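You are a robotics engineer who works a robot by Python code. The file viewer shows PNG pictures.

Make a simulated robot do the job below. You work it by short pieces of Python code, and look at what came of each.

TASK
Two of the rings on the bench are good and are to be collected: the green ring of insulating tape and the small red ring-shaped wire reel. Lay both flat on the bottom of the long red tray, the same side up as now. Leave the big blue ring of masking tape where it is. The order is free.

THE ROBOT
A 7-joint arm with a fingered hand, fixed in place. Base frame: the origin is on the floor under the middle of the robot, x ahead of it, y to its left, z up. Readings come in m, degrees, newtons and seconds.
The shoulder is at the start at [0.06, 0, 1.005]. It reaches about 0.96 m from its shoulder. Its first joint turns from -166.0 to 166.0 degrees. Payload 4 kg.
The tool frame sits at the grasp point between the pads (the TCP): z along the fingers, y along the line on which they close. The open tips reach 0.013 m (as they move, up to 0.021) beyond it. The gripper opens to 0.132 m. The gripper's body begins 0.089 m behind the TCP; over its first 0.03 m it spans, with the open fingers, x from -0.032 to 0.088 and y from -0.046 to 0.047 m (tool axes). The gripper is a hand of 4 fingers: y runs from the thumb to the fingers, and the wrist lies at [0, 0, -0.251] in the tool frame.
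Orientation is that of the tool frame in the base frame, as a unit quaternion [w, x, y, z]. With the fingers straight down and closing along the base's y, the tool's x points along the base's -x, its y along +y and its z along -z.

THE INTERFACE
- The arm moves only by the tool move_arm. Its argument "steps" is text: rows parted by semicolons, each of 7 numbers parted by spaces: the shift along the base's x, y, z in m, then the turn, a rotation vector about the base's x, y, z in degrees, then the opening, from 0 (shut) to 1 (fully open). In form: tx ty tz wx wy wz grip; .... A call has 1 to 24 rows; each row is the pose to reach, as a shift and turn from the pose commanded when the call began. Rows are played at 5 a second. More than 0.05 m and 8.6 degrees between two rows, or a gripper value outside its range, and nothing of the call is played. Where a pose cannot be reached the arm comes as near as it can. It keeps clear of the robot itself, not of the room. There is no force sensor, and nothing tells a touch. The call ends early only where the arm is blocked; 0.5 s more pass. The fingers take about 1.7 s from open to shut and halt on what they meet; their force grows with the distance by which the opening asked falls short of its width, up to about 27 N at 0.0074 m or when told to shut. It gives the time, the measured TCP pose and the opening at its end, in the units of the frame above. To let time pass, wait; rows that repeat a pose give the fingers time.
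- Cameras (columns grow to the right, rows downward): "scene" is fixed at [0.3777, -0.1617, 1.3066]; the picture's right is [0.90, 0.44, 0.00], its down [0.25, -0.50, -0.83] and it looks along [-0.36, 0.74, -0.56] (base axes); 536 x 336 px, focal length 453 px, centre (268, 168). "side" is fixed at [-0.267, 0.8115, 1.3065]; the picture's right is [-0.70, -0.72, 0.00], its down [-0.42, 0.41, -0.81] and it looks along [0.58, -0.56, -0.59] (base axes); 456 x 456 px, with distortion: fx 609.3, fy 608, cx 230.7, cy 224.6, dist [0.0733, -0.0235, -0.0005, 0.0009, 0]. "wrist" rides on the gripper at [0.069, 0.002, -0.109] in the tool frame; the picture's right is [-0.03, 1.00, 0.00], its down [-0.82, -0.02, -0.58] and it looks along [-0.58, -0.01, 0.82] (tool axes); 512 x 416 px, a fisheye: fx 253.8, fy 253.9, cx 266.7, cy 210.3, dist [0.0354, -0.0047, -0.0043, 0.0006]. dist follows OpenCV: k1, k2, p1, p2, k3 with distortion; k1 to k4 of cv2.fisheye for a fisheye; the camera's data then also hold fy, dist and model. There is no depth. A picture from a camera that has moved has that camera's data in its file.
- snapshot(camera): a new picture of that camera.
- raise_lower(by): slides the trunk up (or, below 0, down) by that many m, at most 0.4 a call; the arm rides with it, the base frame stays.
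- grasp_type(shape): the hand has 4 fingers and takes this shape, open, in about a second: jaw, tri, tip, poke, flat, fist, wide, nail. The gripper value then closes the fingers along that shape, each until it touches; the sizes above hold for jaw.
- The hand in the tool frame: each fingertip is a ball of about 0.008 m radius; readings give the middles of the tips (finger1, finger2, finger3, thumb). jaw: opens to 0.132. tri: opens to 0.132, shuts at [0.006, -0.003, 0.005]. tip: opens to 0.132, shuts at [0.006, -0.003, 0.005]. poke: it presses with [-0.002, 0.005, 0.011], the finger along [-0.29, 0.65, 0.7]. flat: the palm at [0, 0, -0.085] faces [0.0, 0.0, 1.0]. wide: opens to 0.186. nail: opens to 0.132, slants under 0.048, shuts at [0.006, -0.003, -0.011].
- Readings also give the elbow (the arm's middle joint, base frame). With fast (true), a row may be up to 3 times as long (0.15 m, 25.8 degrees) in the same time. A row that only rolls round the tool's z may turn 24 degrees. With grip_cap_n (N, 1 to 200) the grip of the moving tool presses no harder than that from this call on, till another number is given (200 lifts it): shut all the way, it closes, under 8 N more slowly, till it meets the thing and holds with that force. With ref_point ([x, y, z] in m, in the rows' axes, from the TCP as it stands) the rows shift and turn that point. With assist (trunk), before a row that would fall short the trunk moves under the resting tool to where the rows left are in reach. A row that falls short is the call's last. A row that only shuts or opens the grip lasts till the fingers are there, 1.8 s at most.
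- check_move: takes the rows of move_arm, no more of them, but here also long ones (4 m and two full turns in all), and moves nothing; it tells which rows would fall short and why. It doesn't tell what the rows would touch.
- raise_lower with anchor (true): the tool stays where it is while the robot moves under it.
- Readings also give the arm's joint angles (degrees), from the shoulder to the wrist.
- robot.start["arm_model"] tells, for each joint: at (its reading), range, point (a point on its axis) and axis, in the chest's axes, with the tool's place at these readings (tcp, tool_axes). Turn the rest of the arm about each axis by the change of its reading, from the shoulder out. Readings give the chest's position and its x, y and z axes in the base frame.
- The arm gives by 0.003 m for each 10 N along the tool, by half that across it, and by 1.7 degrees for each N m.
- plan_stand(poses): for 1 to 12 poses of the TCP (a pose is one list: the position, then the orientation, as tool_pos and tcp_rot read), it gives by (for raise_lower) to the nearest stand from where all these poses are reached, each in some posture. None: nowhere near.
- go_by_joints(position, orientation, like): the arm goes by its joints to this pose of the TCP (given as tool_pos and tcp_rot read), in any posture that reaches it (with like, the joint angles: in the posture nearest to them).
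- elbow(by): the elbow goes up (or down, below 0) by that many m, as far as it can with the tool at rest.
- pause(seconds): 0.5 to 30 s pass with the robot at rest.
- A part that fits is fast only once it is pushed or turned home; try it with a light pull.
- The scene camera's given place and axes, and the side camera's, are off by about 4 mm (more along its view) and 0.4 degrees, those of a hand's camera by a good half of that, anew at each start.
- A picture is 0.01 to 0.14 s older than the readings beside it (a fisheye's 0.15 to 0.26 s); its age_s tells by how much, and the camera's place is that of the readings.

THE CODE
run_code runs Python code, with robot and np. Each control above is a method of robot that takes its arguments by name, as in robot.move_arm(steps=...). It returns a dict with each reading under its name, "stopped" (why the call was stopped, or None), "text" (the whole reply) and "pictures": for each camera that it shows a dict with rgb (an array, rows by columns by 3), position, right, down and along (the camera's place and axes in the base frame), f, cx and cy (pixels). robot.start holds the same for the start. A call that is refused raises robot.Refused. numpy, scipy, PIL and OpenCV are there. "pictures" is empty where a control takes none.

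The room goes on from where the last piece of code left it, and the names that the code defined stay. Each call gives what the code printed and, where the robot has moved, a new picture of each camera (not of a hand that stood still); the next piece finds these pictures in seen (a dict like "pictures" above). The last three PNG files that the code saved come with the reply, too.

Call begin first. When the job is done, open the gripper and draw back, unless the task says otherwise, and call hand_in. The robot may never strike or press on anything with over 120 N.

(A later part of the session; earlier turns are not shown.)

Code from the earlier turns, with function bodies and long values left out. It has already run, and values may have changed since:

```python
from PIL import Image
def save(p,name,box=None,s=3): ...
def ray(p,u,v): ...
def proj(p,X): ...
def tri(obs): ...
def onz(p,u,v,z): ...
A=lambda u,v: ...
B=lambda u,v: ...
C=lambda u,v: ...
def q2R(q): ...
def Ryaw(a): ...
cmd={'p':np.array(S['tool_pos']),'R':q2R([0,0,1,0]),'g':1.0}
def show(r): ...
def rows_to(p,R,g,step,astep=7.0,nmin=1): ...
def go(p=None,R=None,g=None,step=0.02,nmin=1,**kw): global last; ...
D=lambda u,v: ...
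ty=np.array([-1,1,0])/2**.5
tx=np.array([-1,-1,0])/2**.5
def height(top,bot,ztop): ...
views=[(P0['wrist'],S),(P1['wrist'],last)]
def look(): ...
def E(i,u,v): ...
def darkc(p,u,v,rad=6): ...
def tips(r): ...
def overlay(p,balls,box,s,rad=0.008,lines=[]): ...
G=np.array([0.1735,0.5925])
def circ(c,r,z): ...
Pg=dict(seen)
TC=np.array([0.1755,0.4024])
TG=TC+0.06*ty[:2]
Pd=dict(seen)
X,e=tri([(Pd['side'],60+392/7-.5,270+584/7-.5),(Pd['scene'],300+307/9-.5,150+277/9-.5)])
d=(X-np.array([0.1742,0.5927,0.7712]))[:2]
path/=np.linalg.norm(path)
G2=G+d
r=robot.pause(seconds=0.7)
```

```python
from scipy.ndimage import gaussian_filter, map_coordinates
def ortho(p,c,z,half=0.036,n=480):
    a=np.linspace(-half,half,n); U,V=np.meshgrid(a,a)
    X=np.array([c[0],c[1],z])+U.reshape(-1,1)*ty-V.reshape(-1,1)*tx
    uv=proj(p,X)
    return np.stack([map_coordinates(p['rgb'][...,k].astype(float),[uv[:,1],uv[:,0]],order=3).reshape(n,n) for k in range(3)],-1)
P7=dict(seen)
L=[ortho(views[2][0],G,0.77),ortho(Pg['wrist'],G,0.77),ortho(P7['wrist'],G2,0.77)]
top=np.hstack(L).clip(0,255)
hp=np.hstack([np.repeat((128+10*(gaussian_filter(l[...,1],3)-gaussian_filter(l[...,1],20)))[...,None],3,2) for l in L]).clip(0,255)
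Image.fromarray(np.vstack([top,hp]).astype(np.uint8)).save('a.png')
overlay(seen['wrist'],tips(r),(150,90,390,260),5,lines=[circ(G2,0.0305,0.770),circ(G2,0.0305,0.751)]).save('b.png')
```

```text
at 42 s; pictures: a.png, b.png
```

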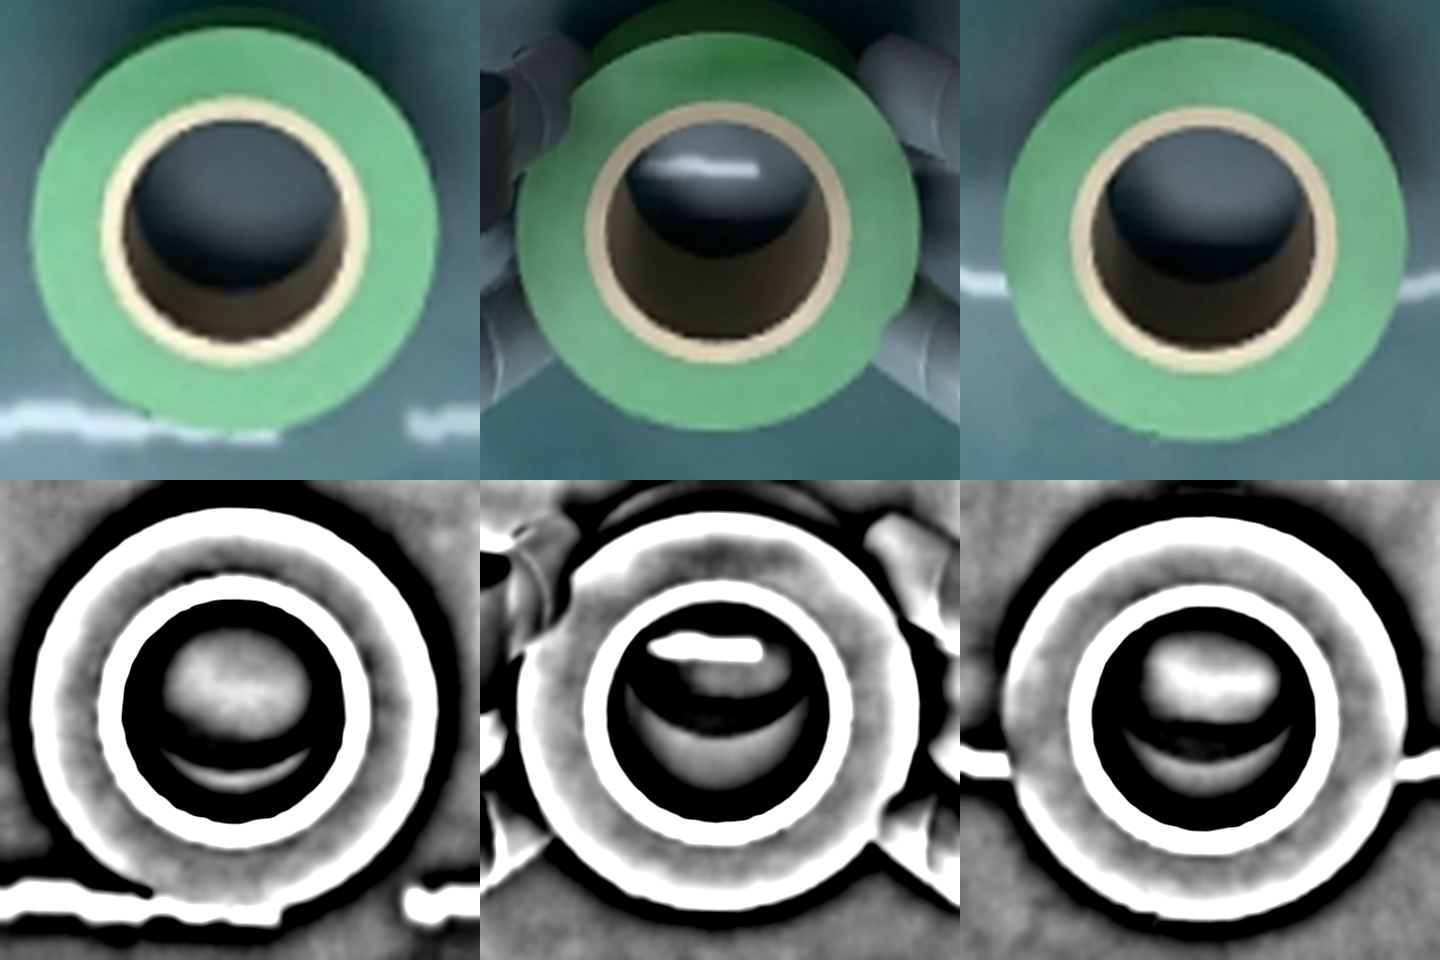

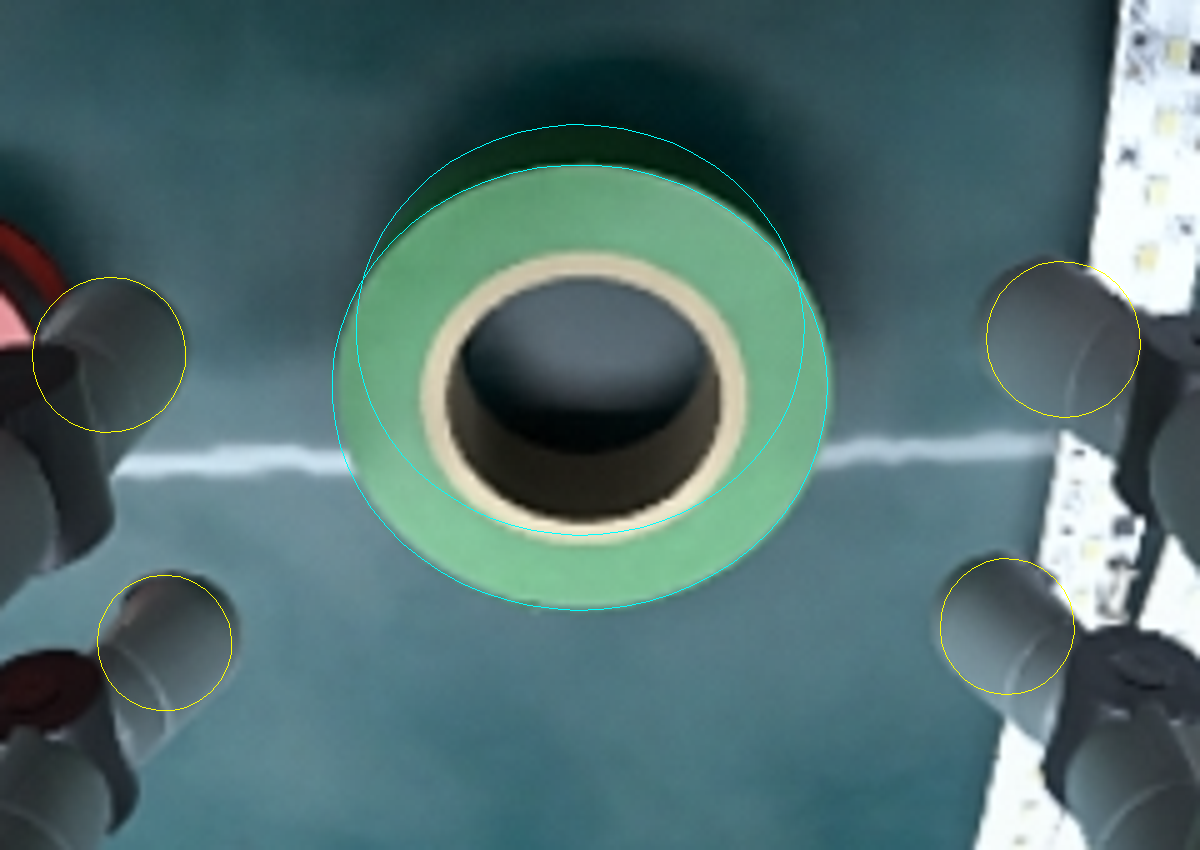

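```python
r=go(g=0.50); robot.pause(seconds=0.5)
r=go([G2[0]+0.0005,G2[1]+0.0005,0.778],step=0.006)
r=go([G2[0]+0.0005,G2[1]+0.0005,0.7645],step=0.004)
r=robot.pause(seconds=0.7); show(r)
w=robot.snapshot(camera='wrist')['pictures']['wrist']
def polar(p,c,z,a0,a1,r0=0.024,r1=0.036):
    a=np.radians(np.linspace(a0,a1,1200)); rr=np.linspace(r0,r1,300); Aa,Rr=np.meshgrid(a,rr)
    X=np.array([c[0],c[1],z])+(Rr*np.cos(Aa)).reshape(-1,1)*ty-(Rr*np.sin(Aa)).reshape(-1,1)*tx
    uv=proj(p,X)
    return np.stack([map_coordinates(p['rgb'][...,k].astype(float),[uv[:,1],uv[:,0]],order=3).reshape(300,1200) for k in range(3)],-1)
Image.fromarray(np.vstack([polar(views[2][0],G,.77,170,50),polar(Pg['wrist'],G,.77,170,50),polar(P7['wrist'],G2,.77,170,50),polar(w,G2,.77,170,50)]).clip(0,255).astype(np.uint8)).save('a.png')
```

```text
{'stopped': None, 'time_s': 42.8, 'tool_pos': [0.1674, 0.5703, 0.7994], 'tcp_rot': [0.001, -0.383, 0.924, 0.0], 'gripper_width': 0.0654, 'fingertips': [[0.0184, 0.0397, 0.0048], [-0.0177, 0.0398, 0.0062], [-0.0187, -0.0401, 0.0049], [0.0192, -0.0412, 0.0055]], 'joint angles': [-70.8, 48.3, 13.8, 80.9, -13.0, 52.4, -46.8], 'elbow': [0.1518, 0.285, 1.2234]}
{'stopped': None, 'time_s': 44.5, 'tool_pos': [0.1691, 0.5711, 0.7768], 'tcp_rot': [0.001, -0.383, 0.924, 0.0], 'gripper_width': 0.0657, 'fingertips': [[0.0186, 0.041, 0.0055], [-0.0177, 0.0398, 0.0062], [-0.0187, -0.0401, 0.0049], [0.0192, -0.0412, 0.0055]], 'joint angles': [-70.9, 50.3, 13.5, 81.2, -13.5, 50.1, -46.6], 'elbow': [0.1564, 0.2941, 1.2111]}
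{'stopped': None, 'time_s': 45.7, 'tool_pos': [0.1696, 0.5727, 0.764], 'tcp_rot': [0.001, -0.383, 0.924, 0.0], 'gripper_width': 0.0657, 'fingertips': [[0.0186, 0.041, 0.0055], [-0.0188, 0.0408, 0.0057], [-0.0187, -0.0401, 0.0049], [0.0192, -0.0412, 0.0055]], 'joint angles': [-71.0, 51.8, 13.3, 80.7, -13.9, 49.2, -46.4], 'elbow': [0.1548, 0.296, 1.2069]}
{'stopped': None, 'time_s': 46.4, 'tool_pos': [0.1694, 0.5725, 0.7639], 'tcp_rot': [0.001, -0.383, 0.924, 0.0], 'gripper_width': 0.0659, 'fingertips': [[0.0186, 0.041, 0.0055], [-0.0177, 0.0413, 0.0052], [-0.0187, -0.0401, 0.0049], [0.0192, -0.0412, 0.0055]], 'joint angles': [-71.0, 51.7, 13.3, 80.8, -13.9, 49.1, -46.4], 'elbow': [0.1516, 0.2988, 1.2053]}
at 46 s; pictures: scene, wrist, side, a.png
```

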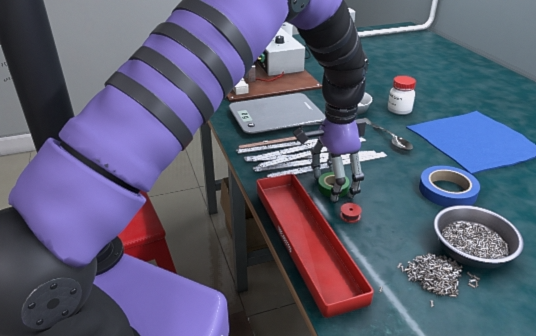

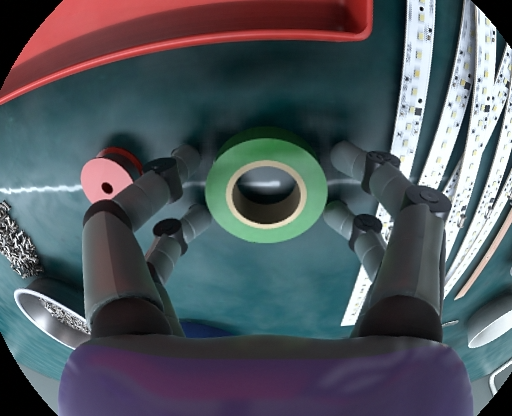

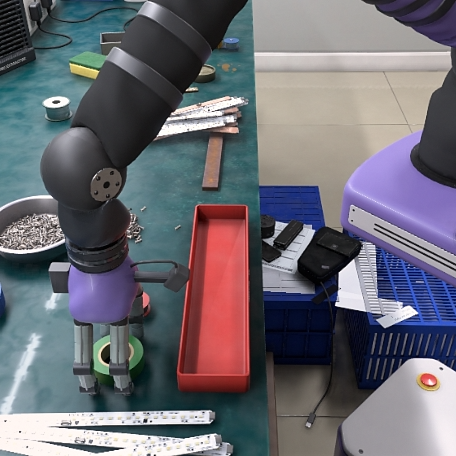

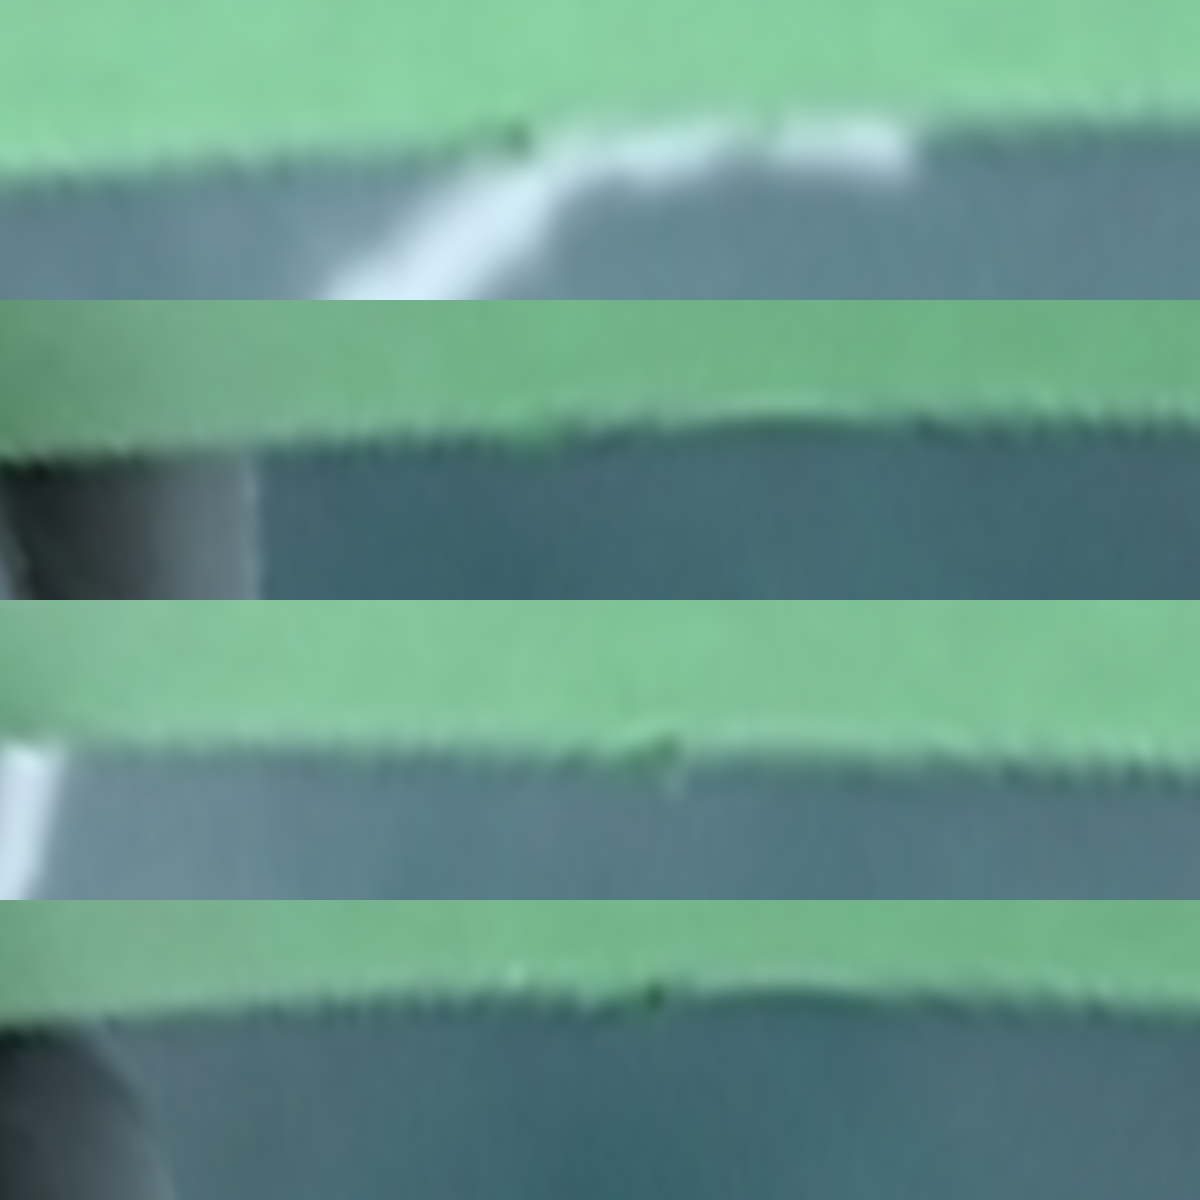

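```python
r=go([G2[0]+0.0003,G2[1],0.7650],step=0.004)
r=go(g=0.0,grip_cap_n=12)
for i in range(3):
    r=robot.pause(seconds=1.0); print(r['gripper_width'],r['fingertips'],r['tool_pos'])
w=robot.snapshot(camera='wrist')['pictures']['wrist']
overlay(w,tips(r),(150,90,390,260),5,lines=[circ(G2,0.0305,0.770),circ(G2,0.0305,0.751)]).save('a.png')
```

```text
{'stopped': None, 'time_s': 47.0, 'tool_pos': [0.1686, 0.571, 0.7648], 'tcp_rot': [0.001, -0.383, 0.924, 0.0], 'gripper_width': 0.0663, 'fingertips': [[0.0186, 0.041, 0.0055], [-0.0173, 0.0418, 0.0052], [-0.0187, -0.0401, 0.0049], [0.0192, -0.0412, 0.0055]], 'joint angles': [-71.1, 51.6, 13.3, 80.9, -13.8, 49.1, -46.3], 'elbow': [0.1538, 0.2971, 1.2062]}
{'stopped': None, 'time_s': 48.3, 'tool_pos': [0.1686, 0.5709, 0.7646], 'tcp_rot': [0.001, -0.383, 0.924, 0.0], 'gripper_width': 0.0449, 'fingertips': [[0.0176, 0.0307, 0.0052], [-0.0181, 0.0309, 0.0048], [-0.0175, -0.0301, 0.0051], [0.0188, -0.0303, 0.0042]], 'joint angles': [-71.1, 51.6, 13.3, 80.9, -13.8, 49.1, -46.3], 'elbow': [0.1538, 0.2971, 1.2062]}
0.0446 [[0.0173, 0.0306, 0.0048], [-0.0177, 0.0302, 0.005], [-0.0175, -0.0301, 0.0051], [0.0192, -0.0287, 0.0053]] [0.1687, 0.5709, 0.7646]
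0.0446 [[0.0173, 0.0306, 0.0048], [-0.0177, 0.0302, 0.005], [-0.0175, -0.0301, 0.0051], [0.0192, -0.0287, 0.0053]] [0.1687, 0.5709, 0.7646]
0.0446 [[0.0173, 0.0306, 0.0048], [-0.0177, 0.0302, 0.005], [-0.0175, -0.0301, 0.0051], [0.0192, -0.0287, 0.0053]] [0.1687, 0.5709, 0.7646]
at 51 s; pictures: scene, wrist, side, a.png
```

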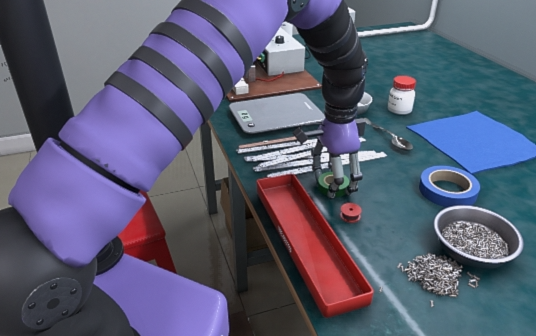

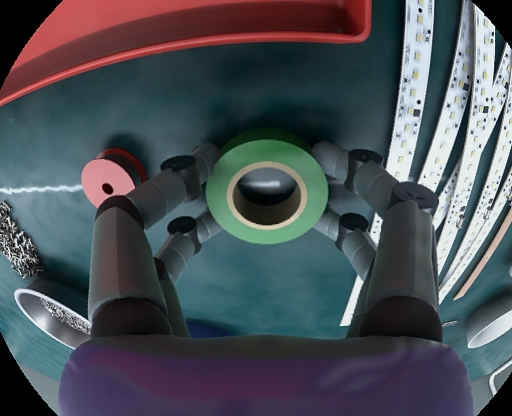

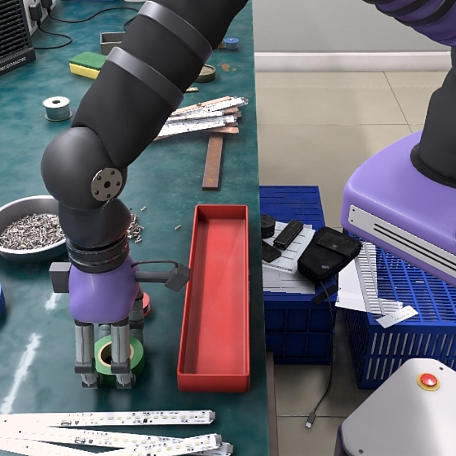

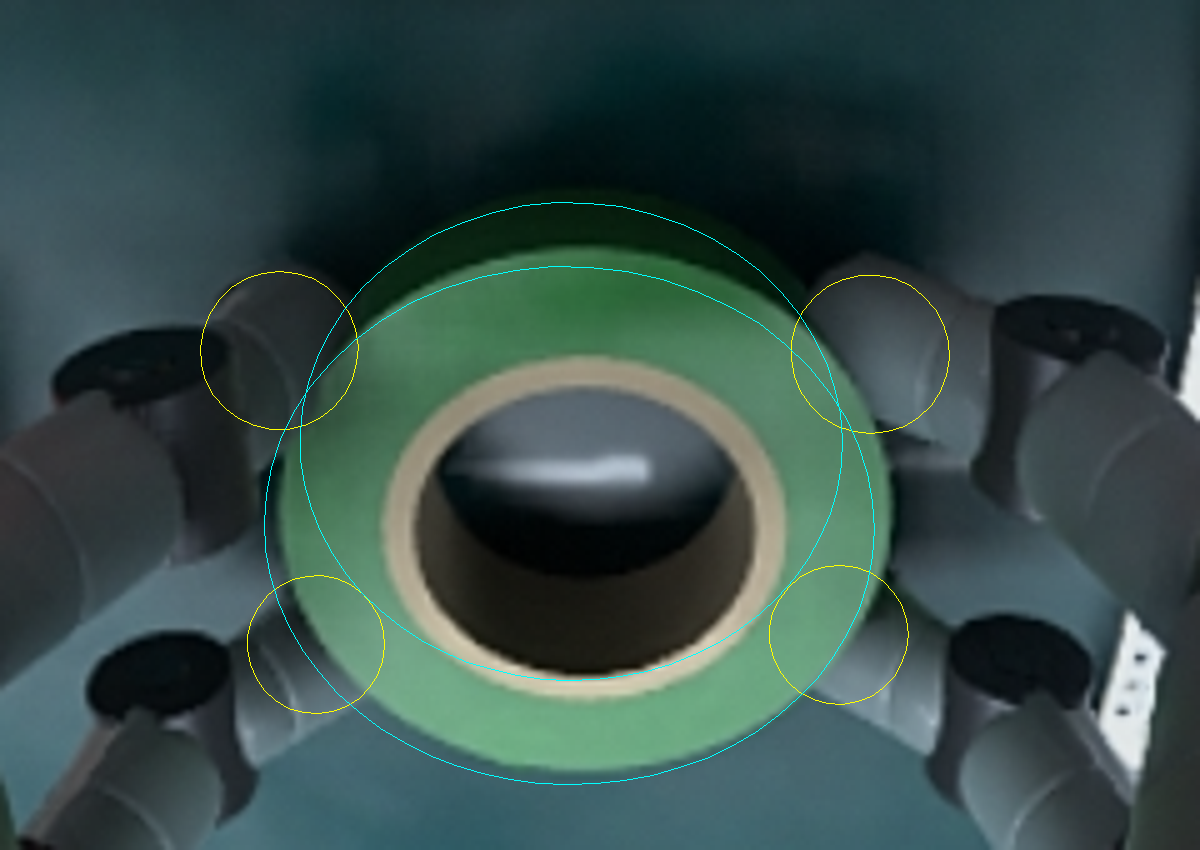

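```python
zgrasp=r['tool_pos'][2]
def st(r): print(r['time_s'],r['gripper_width'],r['fingertips'],r['tool_pos'])
import io,contextlib
def goq(*a,**k):
    with contextlib.redirect_stdout(io.StringIO()): r=go(*a,**k)
    st(r)
    if r['stopped']: print(r['text'])
    return r
def ringpix():
    w=robot.snapshot(camera='wrist')['pictures']['wrist']['rgb'].astype(int)
    m=(w[...,1]-w[...,0]>25)&(w[...,1]-w[...,2]>22)&(w[...,1]>95); m[:110]=0; m[270:]=0; m[:,:180]=0; m[:,350:]=0
    yy,xx=np.nonzero(m); return (m.sum(),xx.min(),xx.max(),yy.min(),yy.max()) if m.any() else None
print(ringpix())
p0=cmd['p'].copy()
goq(p0+[0,0,0.007],step=0.002); print(ringpix())
for d in (tx*0.012,-tx*0.012,ty*0.012,0*ty):
    goq(p0+[0,0,0.007]+d,step=0.012); print(ringpix())
st(robot.pause(seconds=4)); print(ringpix())
```

```text
(np.int64(5179), np.int64(207), np.int64(327), np.int64(140), np.int64(243))
52.3 0.0446 [[0.0173, 0.0306, 0.0048], [-0.0177, 0.0302, 0.005], [-0.0175, -0.0301, 0.0051], [0.0192, -0.0287, 0.0053]] [0.1689, 0.5704, 0.7719]
(np.int64(5150), np.int64(207), np.int64(326), np.int64(140), np.int64(243))
52.9 0.0446 [[0.0173, 0.0306, 0.0048], [-0.0177, 0.0302, 0.005], [-0.0175, -0.0301, 0.0051], [0.0192, -0.0287, 0.0053]] [0.1607, 0.5616, 0.7732]
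(np.int64(5308), np.int64(207), np.int64(327), np.int64(140), np.int64(243))
53.7 0.0444 [[0.0173, 0.0306, 0.0048], [-0.0177, 0.0302, 0.005], [-0.0175, -0.0301, 0.0051], [0.0192, -0.0287, 0.0053]] [0.1764, 0.5788, 0.7723]
(np.int64(5230), np.int64(207), np.int64(327), np.int64(140), np.int64(243))
54.6 0.0445 [[0.0173, 0.0306, 0.0048], [-0.0181, 0.0307, 0.0049], [-0.0175, -0.0301, 0.0051], [0.0192, -0.0287, 0.0053]] [0.1605, 0.5797, 0.7738]
(np.int64(5242), np.int64(207), np.int64(327), np.int64(141), np.int64(243))
55.2 0.0445 [[0.0173, 0.0306, 0.0048], [-0.0181, 0.0307, 0.0049], [-0.0175, -0.0301, 0.0051], [0.0192, -0.0287, 0.0053]] [0.1698, 0.5716, 0.7719]
(np.int64(5254), np.int64(207), np.int64(327), np.int64(141), np.int64(243))
59.2 0.0445 [[0.0173, 0.0306, 0.0048], [-0.0181, 0.0307, 0.0049], [-0.0175, -0.0301, 0.0051], [0.0192, -0.0287, 0.0053]] [0.1698, 0.5716, 0.7718]
(np.int64(5373), np.int64(207), np.int64(327), np.int64(140), np.int64(243))
at 59 s; pictures: scene, wrist, side
```

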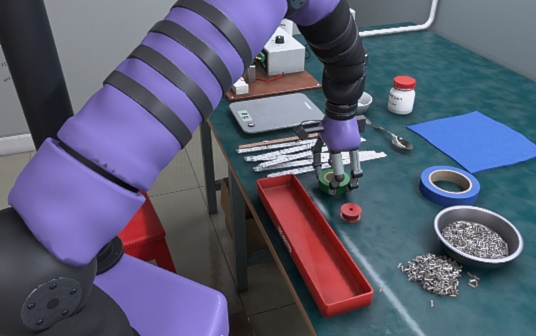

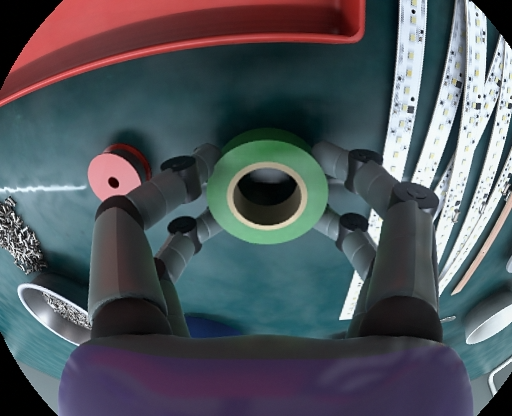

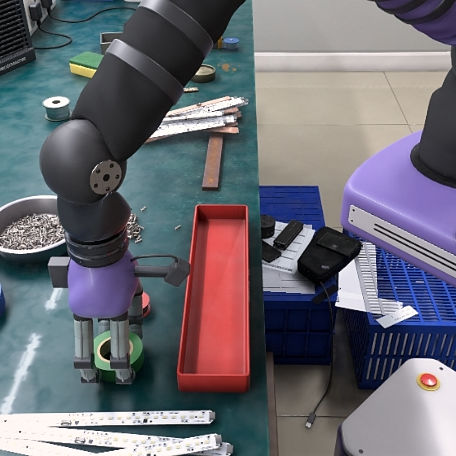

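```python
TG=TC+0.07*ty[:2]
goq([cmd['p'][0],cmd['p'][1],0.809],step=0.005); print(ringpix())
goq([*TG,0.809],step=0.007); print(ringpix())
r=robot.pause(seconds=0.7); st(r)
```

```text
61.1 0.0445 [[0.0173, 0.0306, 0.0048], [-0.0181, 0.0307, 0.0049], [-0.0175, -0.0301, 0.0051], [0.0192, -0.0287, 0.0053]] [0.1673, 0.5716, 0.8106]
(np.int64(5404), np.int64(207), np.int64(327), np.int64(140), np.int64(243))
65.3 0.0445 [[0.0173, 0.0306, 0.0048], [-0.0181, 0.0307, 0.0049], [-0.0175, -0.0301, 0.0051], [0.0192, -0.0287, 0.0053]] [0.1266, 0.4496, 0.8095]
(np.int64(5342), np.int64(207), np.int64(327), np.int64(140), np.int64(243))
66.0 0.0445 [[0.0173, 0.0306, 0.0048], [-0.0181, 0.0307, 0.0049], [-0.0175, -0.0301, 0.0051], [0.0192, -0.0287, 0.0053]] [0.1267, 0.4496, 0.8097]
at 66 s; pictures: scene, wrist, side
```

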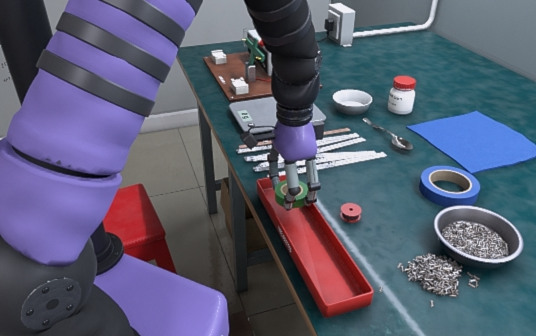

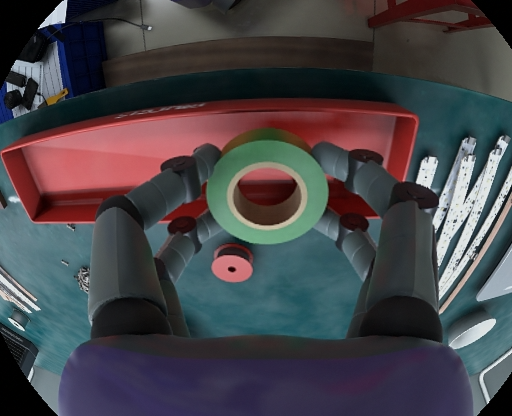

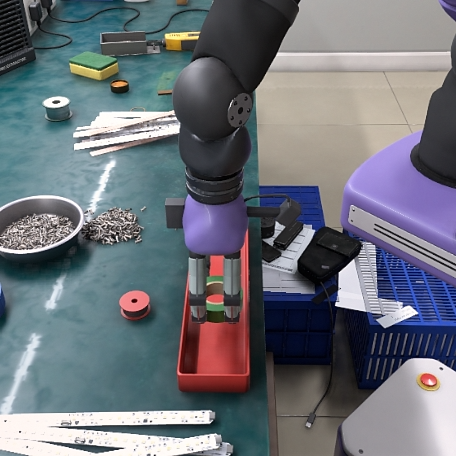

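```python
goq([*TG,0.797],step=0.004)
r=robot.pause(seconds=0.7); st(r)
w=robot.snapshot(camera='wrist')['pictures']['wrist']; s=robot.snapshot(camera='side')['pictures']['side']
def rect(c,hl,hw,z):
    c=np.array([c[0],c[1],z]); P=[c+a*hl*ty+b*hw*tx for a,b in [(1,1),(1,-1),(-1,-1),(-1,1),(1,1)]]
    return np.vstack([np.linspace(P[i],P[i+1],30) for i in range(4)])
tp=r['tool_pos']
Ls=[rect(TC,0.1625,0.040,0.779),circ(tp,0.0305,tp[2]+0.0055)]
overlay(w,[],(100,70,440,270),4,lines=Ls).save('a.png')
overlay(s,[],(160,250,270,400),7,lines=Ls).save('b.png')
print((np.array(tp[:2])-TC)@tx[:2])
```

```text
67.2 0.0446 [[0.0173, 0.0306, 0.0048], [-0.0181, 0.0307, 0.0049], [-0.0175, -0.0301, 0.0051], [0.0192, -0.0287, 0.0053]] [0.1269, 0.4528, 0.7973]
67.9 0.0444 [[0.0173, 0.0306, 0.0048], [-0.0181, 0.0307, 0.0049], [-0.0175, -0.0301, 0.0051], [0.0192, -0.0287, 0.0053]] [0.127, 0.4527, 0.7974]
-0.001272792206135801
at 68 s; pictures: scene, wrist, side, a.png, b.png
```

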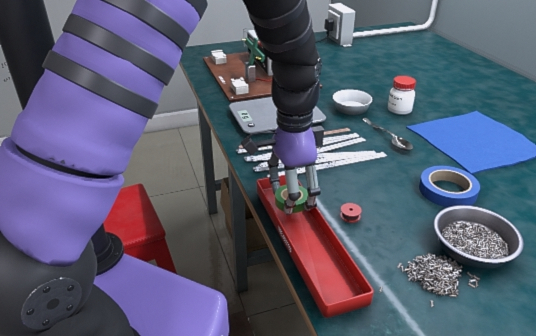

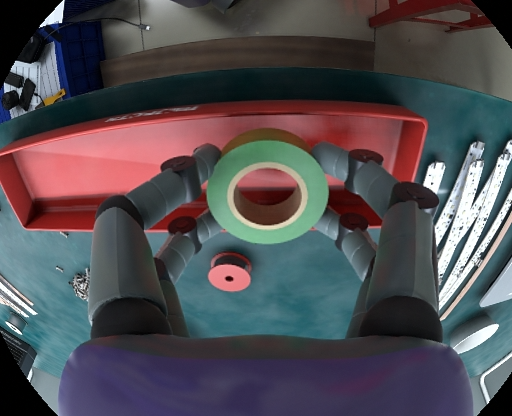

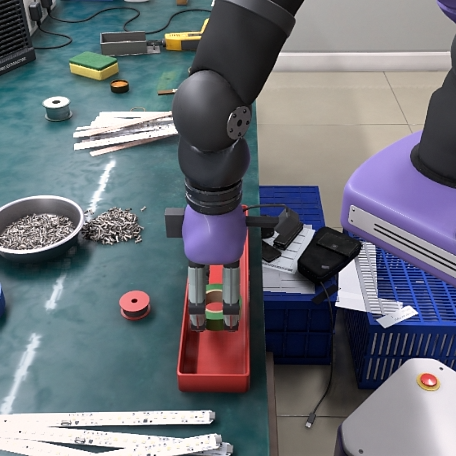

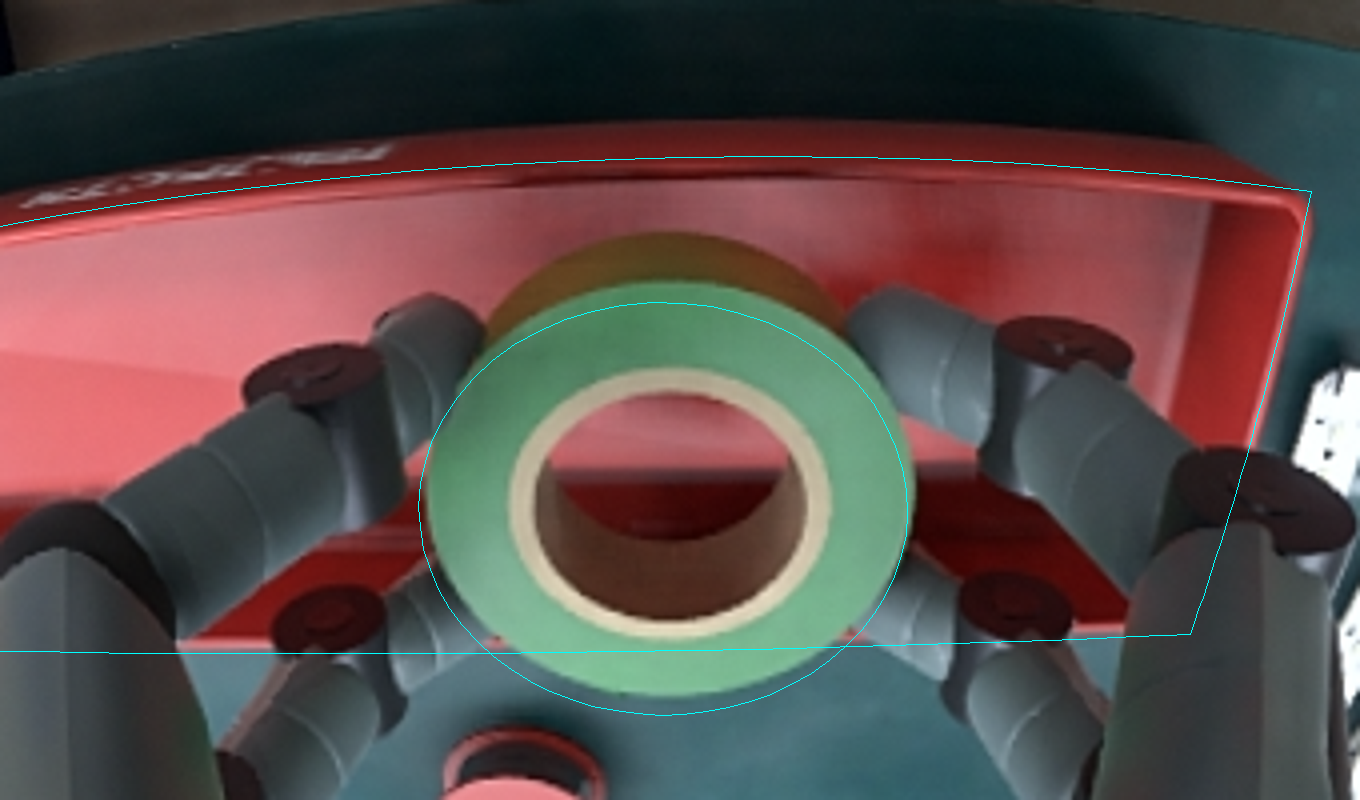

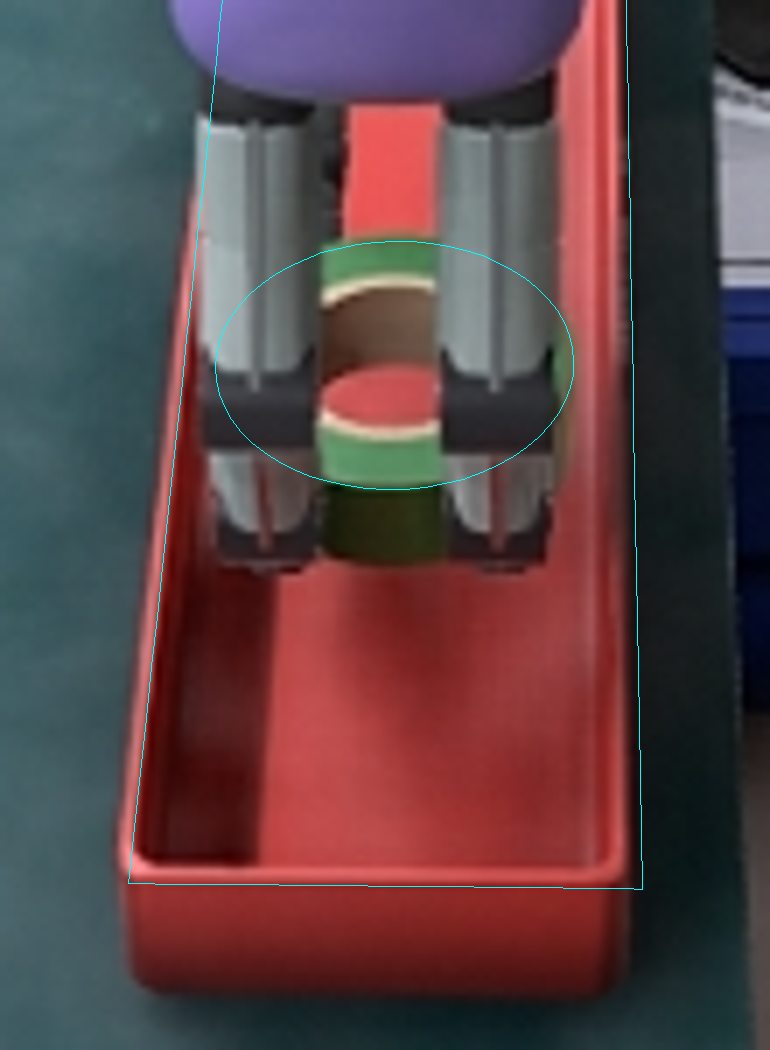

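```python
def ringc():
    w=robot.snapshot(camera='wrist')['pictures']['wrist']['rgb'].astype(float)
    m=(w[...,1]-w[...,0]>12)&(w[...,1]-w[...,2]>12)&(w[...,1]>80); m[:110]=0; m[270:]=0; m[:,:180]=0; m[:,350:]=0
    col=m[:,255:280].mean(1); yy=np.nonzero(col>.5)[0]
    return yy.min(),yy.max()
for z in (0.785,0.775,0.770,0.768):
    r=goq([*TG,z],step=0.003); r=robot.pause(seconds=0.5); print('  lat',round((np.array(r['tool_pos'][:2])-TC)@tx[:2],4),r['tool_pos'],ringc())
```

```text
69.4 0.0444 [[0.0173, 0.0306, 0.0048], [-0.0181, 0.0307, 0.0049], [-0.0175, -0.0301, 0.0051], [0.0192, -0.0287, 0.0053]] [0.1257, 0.4529, 0.7866]
  lat -0.0007 [0.1259, 0.453, 0.7861] (np.int64(141), np.int64(242))
71.0 0.0444 [[0.0173, 0.0306, 0.0048], [-0.0181, 0.0307, 0.0049], [-0.0175, -0.0301, 0.0051], [0.0192, -0.0287, 0.0053]] [0.1265, 0.4501, 0.7761]
  lat 0.0008 [0.1266, 0.4502, 0.776] (np.int64(141), np.int64(243))
72.3 0.0444 [[0.0173, 0.0306, 0.0048], [-0.0181, 0.0307, 0.0049], [-0.0175, -0.0301, 0.0051], [0.0192, -0.0287, 0.0053]] [0.1258, 0.4516, 0.7706]
  lat 0.0005 [0.1258, 0.4514, 0.7701] (np.int64(141), np.int64(243))
73.3 0.0446 [[0.0173, 0.0306, 0.0048], [-0.0181, 0.0307, 0.0049], [-0.0175, -0.0301, 0.0051], [0.0192, -0.0287, 0.0053]] [0.1253, 0.4509, 0.7684]
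  lat 0.0012 [0.1254, 0.4508, 0.7684] (np.int64(141), np.int64(243))
at 74 s; pictures: scene, wrist, side
```

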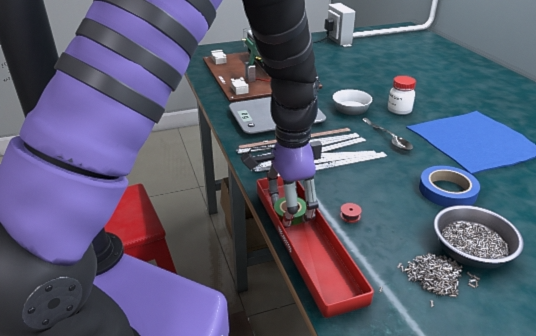

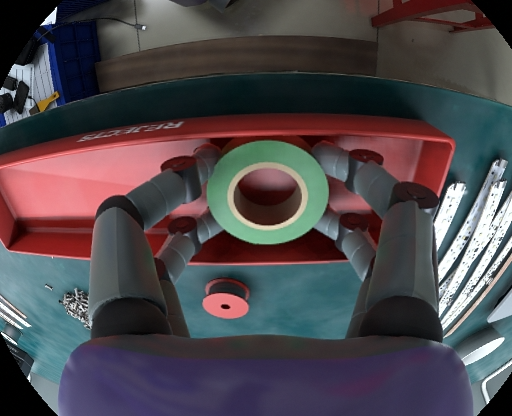

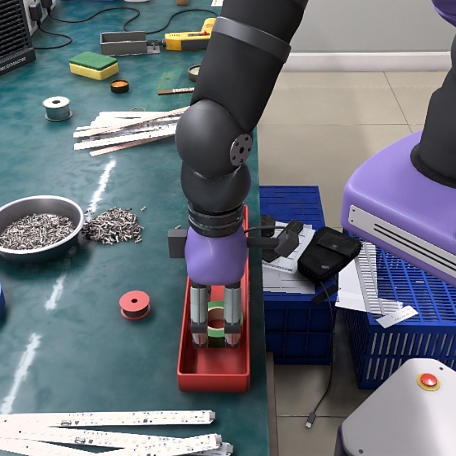

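```python
r=goq([*TG,0.7660],step=0.001); r=robot.pause(seconds=0.5); st(r); print(ringc())
r=goq(g=0.49); r=robot.pause(seconds=0.7); st(r); print(ringc())
```

```text
74.5 0.0446 [[0.0173, 0.0306, 0.0048], [-0.0181, 0.0307, 0.0049], [-0.0175, -0.0301, 0.0051], [0.0192, -0.0287, 0.0053]] [0.1258, 0.4509, 0.7683]
75.0 0.0446 [[0.0173, 0.0306, 0.0048], [-0.0181, 0.0307, 0.0049], [-0.0175, -0.0301, 0.0051], [0.0192, -0.0287, 0.0053]] [0.1258, 0.4509, 0.7683]
(np.int64(141), np.int64(243))
76.5 0.0683 [[0.0175, 0.0438, 0.0055], [-0.0176, 0.0441, 0.005], [-0.0177, -0.0449, 0.005], [0.019, -0.04, 0.0052]] [0.1264, 0.4519, 0.7678]
77.2 0.0671 [[0.0183, 0.0426, 0.0049], [-0.0175, 0.041, 0.0051], [-0.0177, -0.0449, 0.005], [0.019, -0.04, 0.0052]] [0.1262, 0.4522, 0.7676]
(np.int64(141), np.int64(243))
at 77 s; pictures: scene, wrist, side
```

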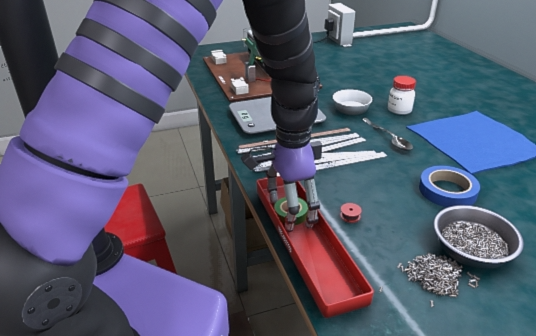

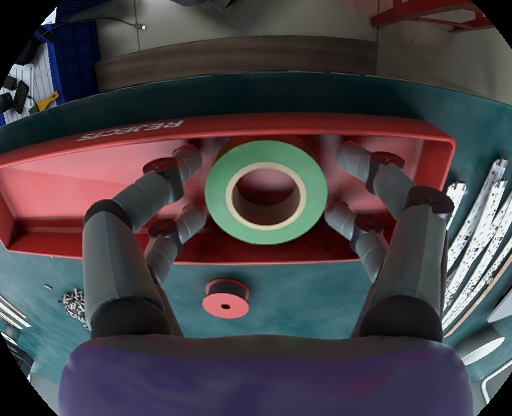

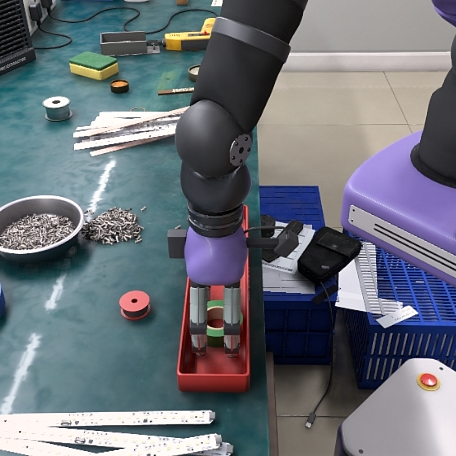

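```python
goq([*TG,0.79],step=0.004); goq([*TG,0.85],step=0.012)
RC=np.array([0.2268,0.5018])
goq([*RC,0.85],step=0.02)
r=robot.grasp_type(shape='tri'); cmd['g']=1.0; st(r)
for g_ in (0.45,0.3,0.2,0.42):
    goq(g=g_); st(robot.pause(seconds=0.6))
```

```text
79.1 0.0647 [[0.0176, 0.0402, 0.0049], [-0.0183, 0.0404, 0.005], [-0.0175, -0.04, 0.0047], [0.019, -0.04, 0.0052]] [0.1244, 0.4509, 0.791]
80.6 0.0647 [[0.0176, 0.0402, 0.0049], [-0.0183, 0.0404, 0.005], [-0.0175, -0.04, 0.0047], [0.019, -0.04, 0.0052]] [0.1253, 0.4512, 0.8499]
82.2 0.0647 [[0.0176, 0.0402, 0.0049], [-0.0183, 0.0404, 0.005], [-0.0175, -0.04, 0.0047], [0.019, -0.04, 0.0052]] [0.2286, 0.5002, 0.8491]
83.1 0.1262 [[0.0172, 0.073, 0.0049], [-0.0179, 0.0741, 0.0044], [-0.0184, -0.0732, 0.0049], [0.0191, -0.0737, 0.0047]] [0.2284, 0.5001, 0.849]
85.2 0.0583 [[0.0182, 0.037, 0.0055], [-0.0176, 0.0364, 0.0048], [-0.0172, -0.037, 0.0054], [0.018, -0.0379, 0.0061]] [0.2284, 0.5002, 0.849]
85.8 0.0585 [[0.0182, 0.037, 0.0055], [-0.0176, 0.0364, 0.0048], [-0.0172, -0.037, 0.0054], [0.018, -0.0379, 0.0061]] [0.2284, 0.5001, 0.849]
87.1 0.0401 [[0.0179, 0.0284, 0.0051], [-0.0179, 0.0272, 0.0045], [-0.0179, -0.0269, 0.005], [0.0186, -0.0266, 0.0054]] [0.2284, 0.5001, 0.849]
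87.7 0.0405 [[0.0179, 0.0284, 0.0051], [-0.0178, 0.0283, 0.0053], [-0.0185, -0.0283, 0.0052], [0.0186, -0.0284, 0.0045]] [0.2284, 0.5002, 0.849]
89.0 0.025 [[0.0178, 0.0209, 0.0048], [-0.018, 0.0205, 0.0052], [-0.0175, -0.0209, 0.0051], [0.0174, -0.021, 0.0063]] [0.2284, 0.5002, 0.849]
89.6 0.0249 [[0.0178, 0.0209, 0.0048], [-0.018, 0.0205, 0.0052], [-0.0175, -0.0209, 0.0051], [0.0174, -0.021, 0.0063]] [0.2284, 0.5001, 0.849]
90.5 0.0541 [[0.0179, 0.0352, 0.0062], [-0.0188, 0.0356, 0.0052], [-0.0186, -0.0347, 0.005], [0.0181, -0.0363, 0.0069]] [0.2284, 0.5001, 0.849]
91.1 0.0541 [[0.0179, 0.0352, 0.0062], [-0.0188, 0.0356, 0.0052], [-0.0186, -0.0347, 0.005], [0.0181, -0.0363, 0.0069]] [0.2284, 0.5002, 0.849]
at 91 s; pictures: scene, wrist, side
```

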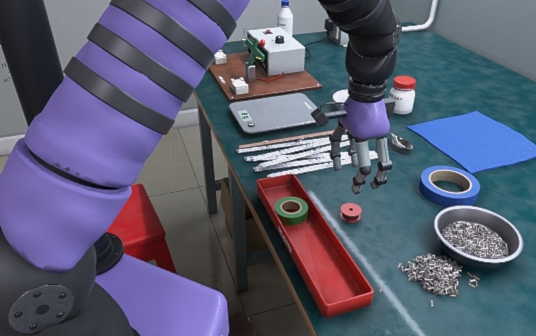

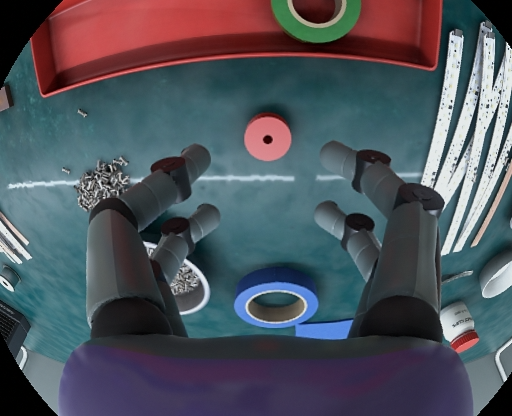

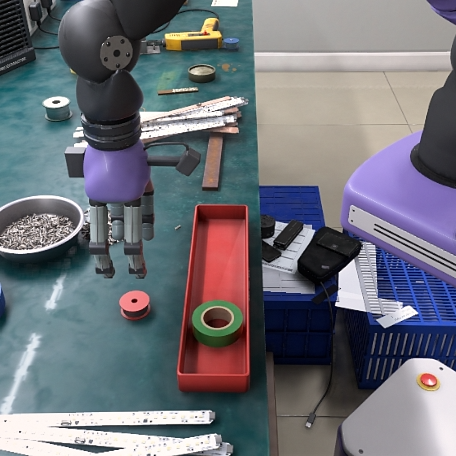

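```python
r=robot.grasp_type(shape='jaw'); cmd['g']=1.0; st(r)
goq(g=0.38); robot.pause(seconds=0.6)
goq([*RC,0.79],step=0.01)
r=robot.pause(seconds=0.6); st(r)
w=robot.snapshot(camera='wrist')['pictures']['wrist']; s=robot.snapshot(camera='side')['pictures']['side']
Ls=[circ(RC,0.019,0.767),circ(RC,0.019,0.751)]
overlay(w,tips(r),(170,100,370,260),6,lines=Ls).save('a.png')
overlay(s,tips(r),(80,240,190,350),8,lines=Ls).save('b.png')
```

```text
92.0 0.1269 [[0.0178, 0.073, 0.0067], [-0.0179, 0.0749, 0.0058], [-0.0177, -0.074, 0.0061], [0.0178, -0.073, 0.0057]] [0.2284, 0.5001, 0.849]
94.1 0.0504 [[0.0177, 0.0321, 0.0056], [-0.0185, 0.0327, 0.0046], [-0.0182, -0.0319, 0.005], [0.018, -0.0332, 0.0045]] [0.2284, 0.5001, 0.849]
96.3 0.0497 [[0.0181, 0.0329, 0.0051], [-0.0185, 0.0327, 0.0046], [-0.0181, -0.0328, 0.0045], [0.018, -0.0332, 0.0045]] [0.2277, 0.5028, 0.7914]
96.9 0.0497 [[0.0181, 0.0329, 0.0051], [-0.0185, 0.0327, 0.0046], [-0.0181, -0.0328, 0.0045], [0.018, -0.0332, 0.0045]] [0.2276, 0.5028, 0.7916]
at 97 s; pictures: scene, wrist, side, a.png, b.png
```

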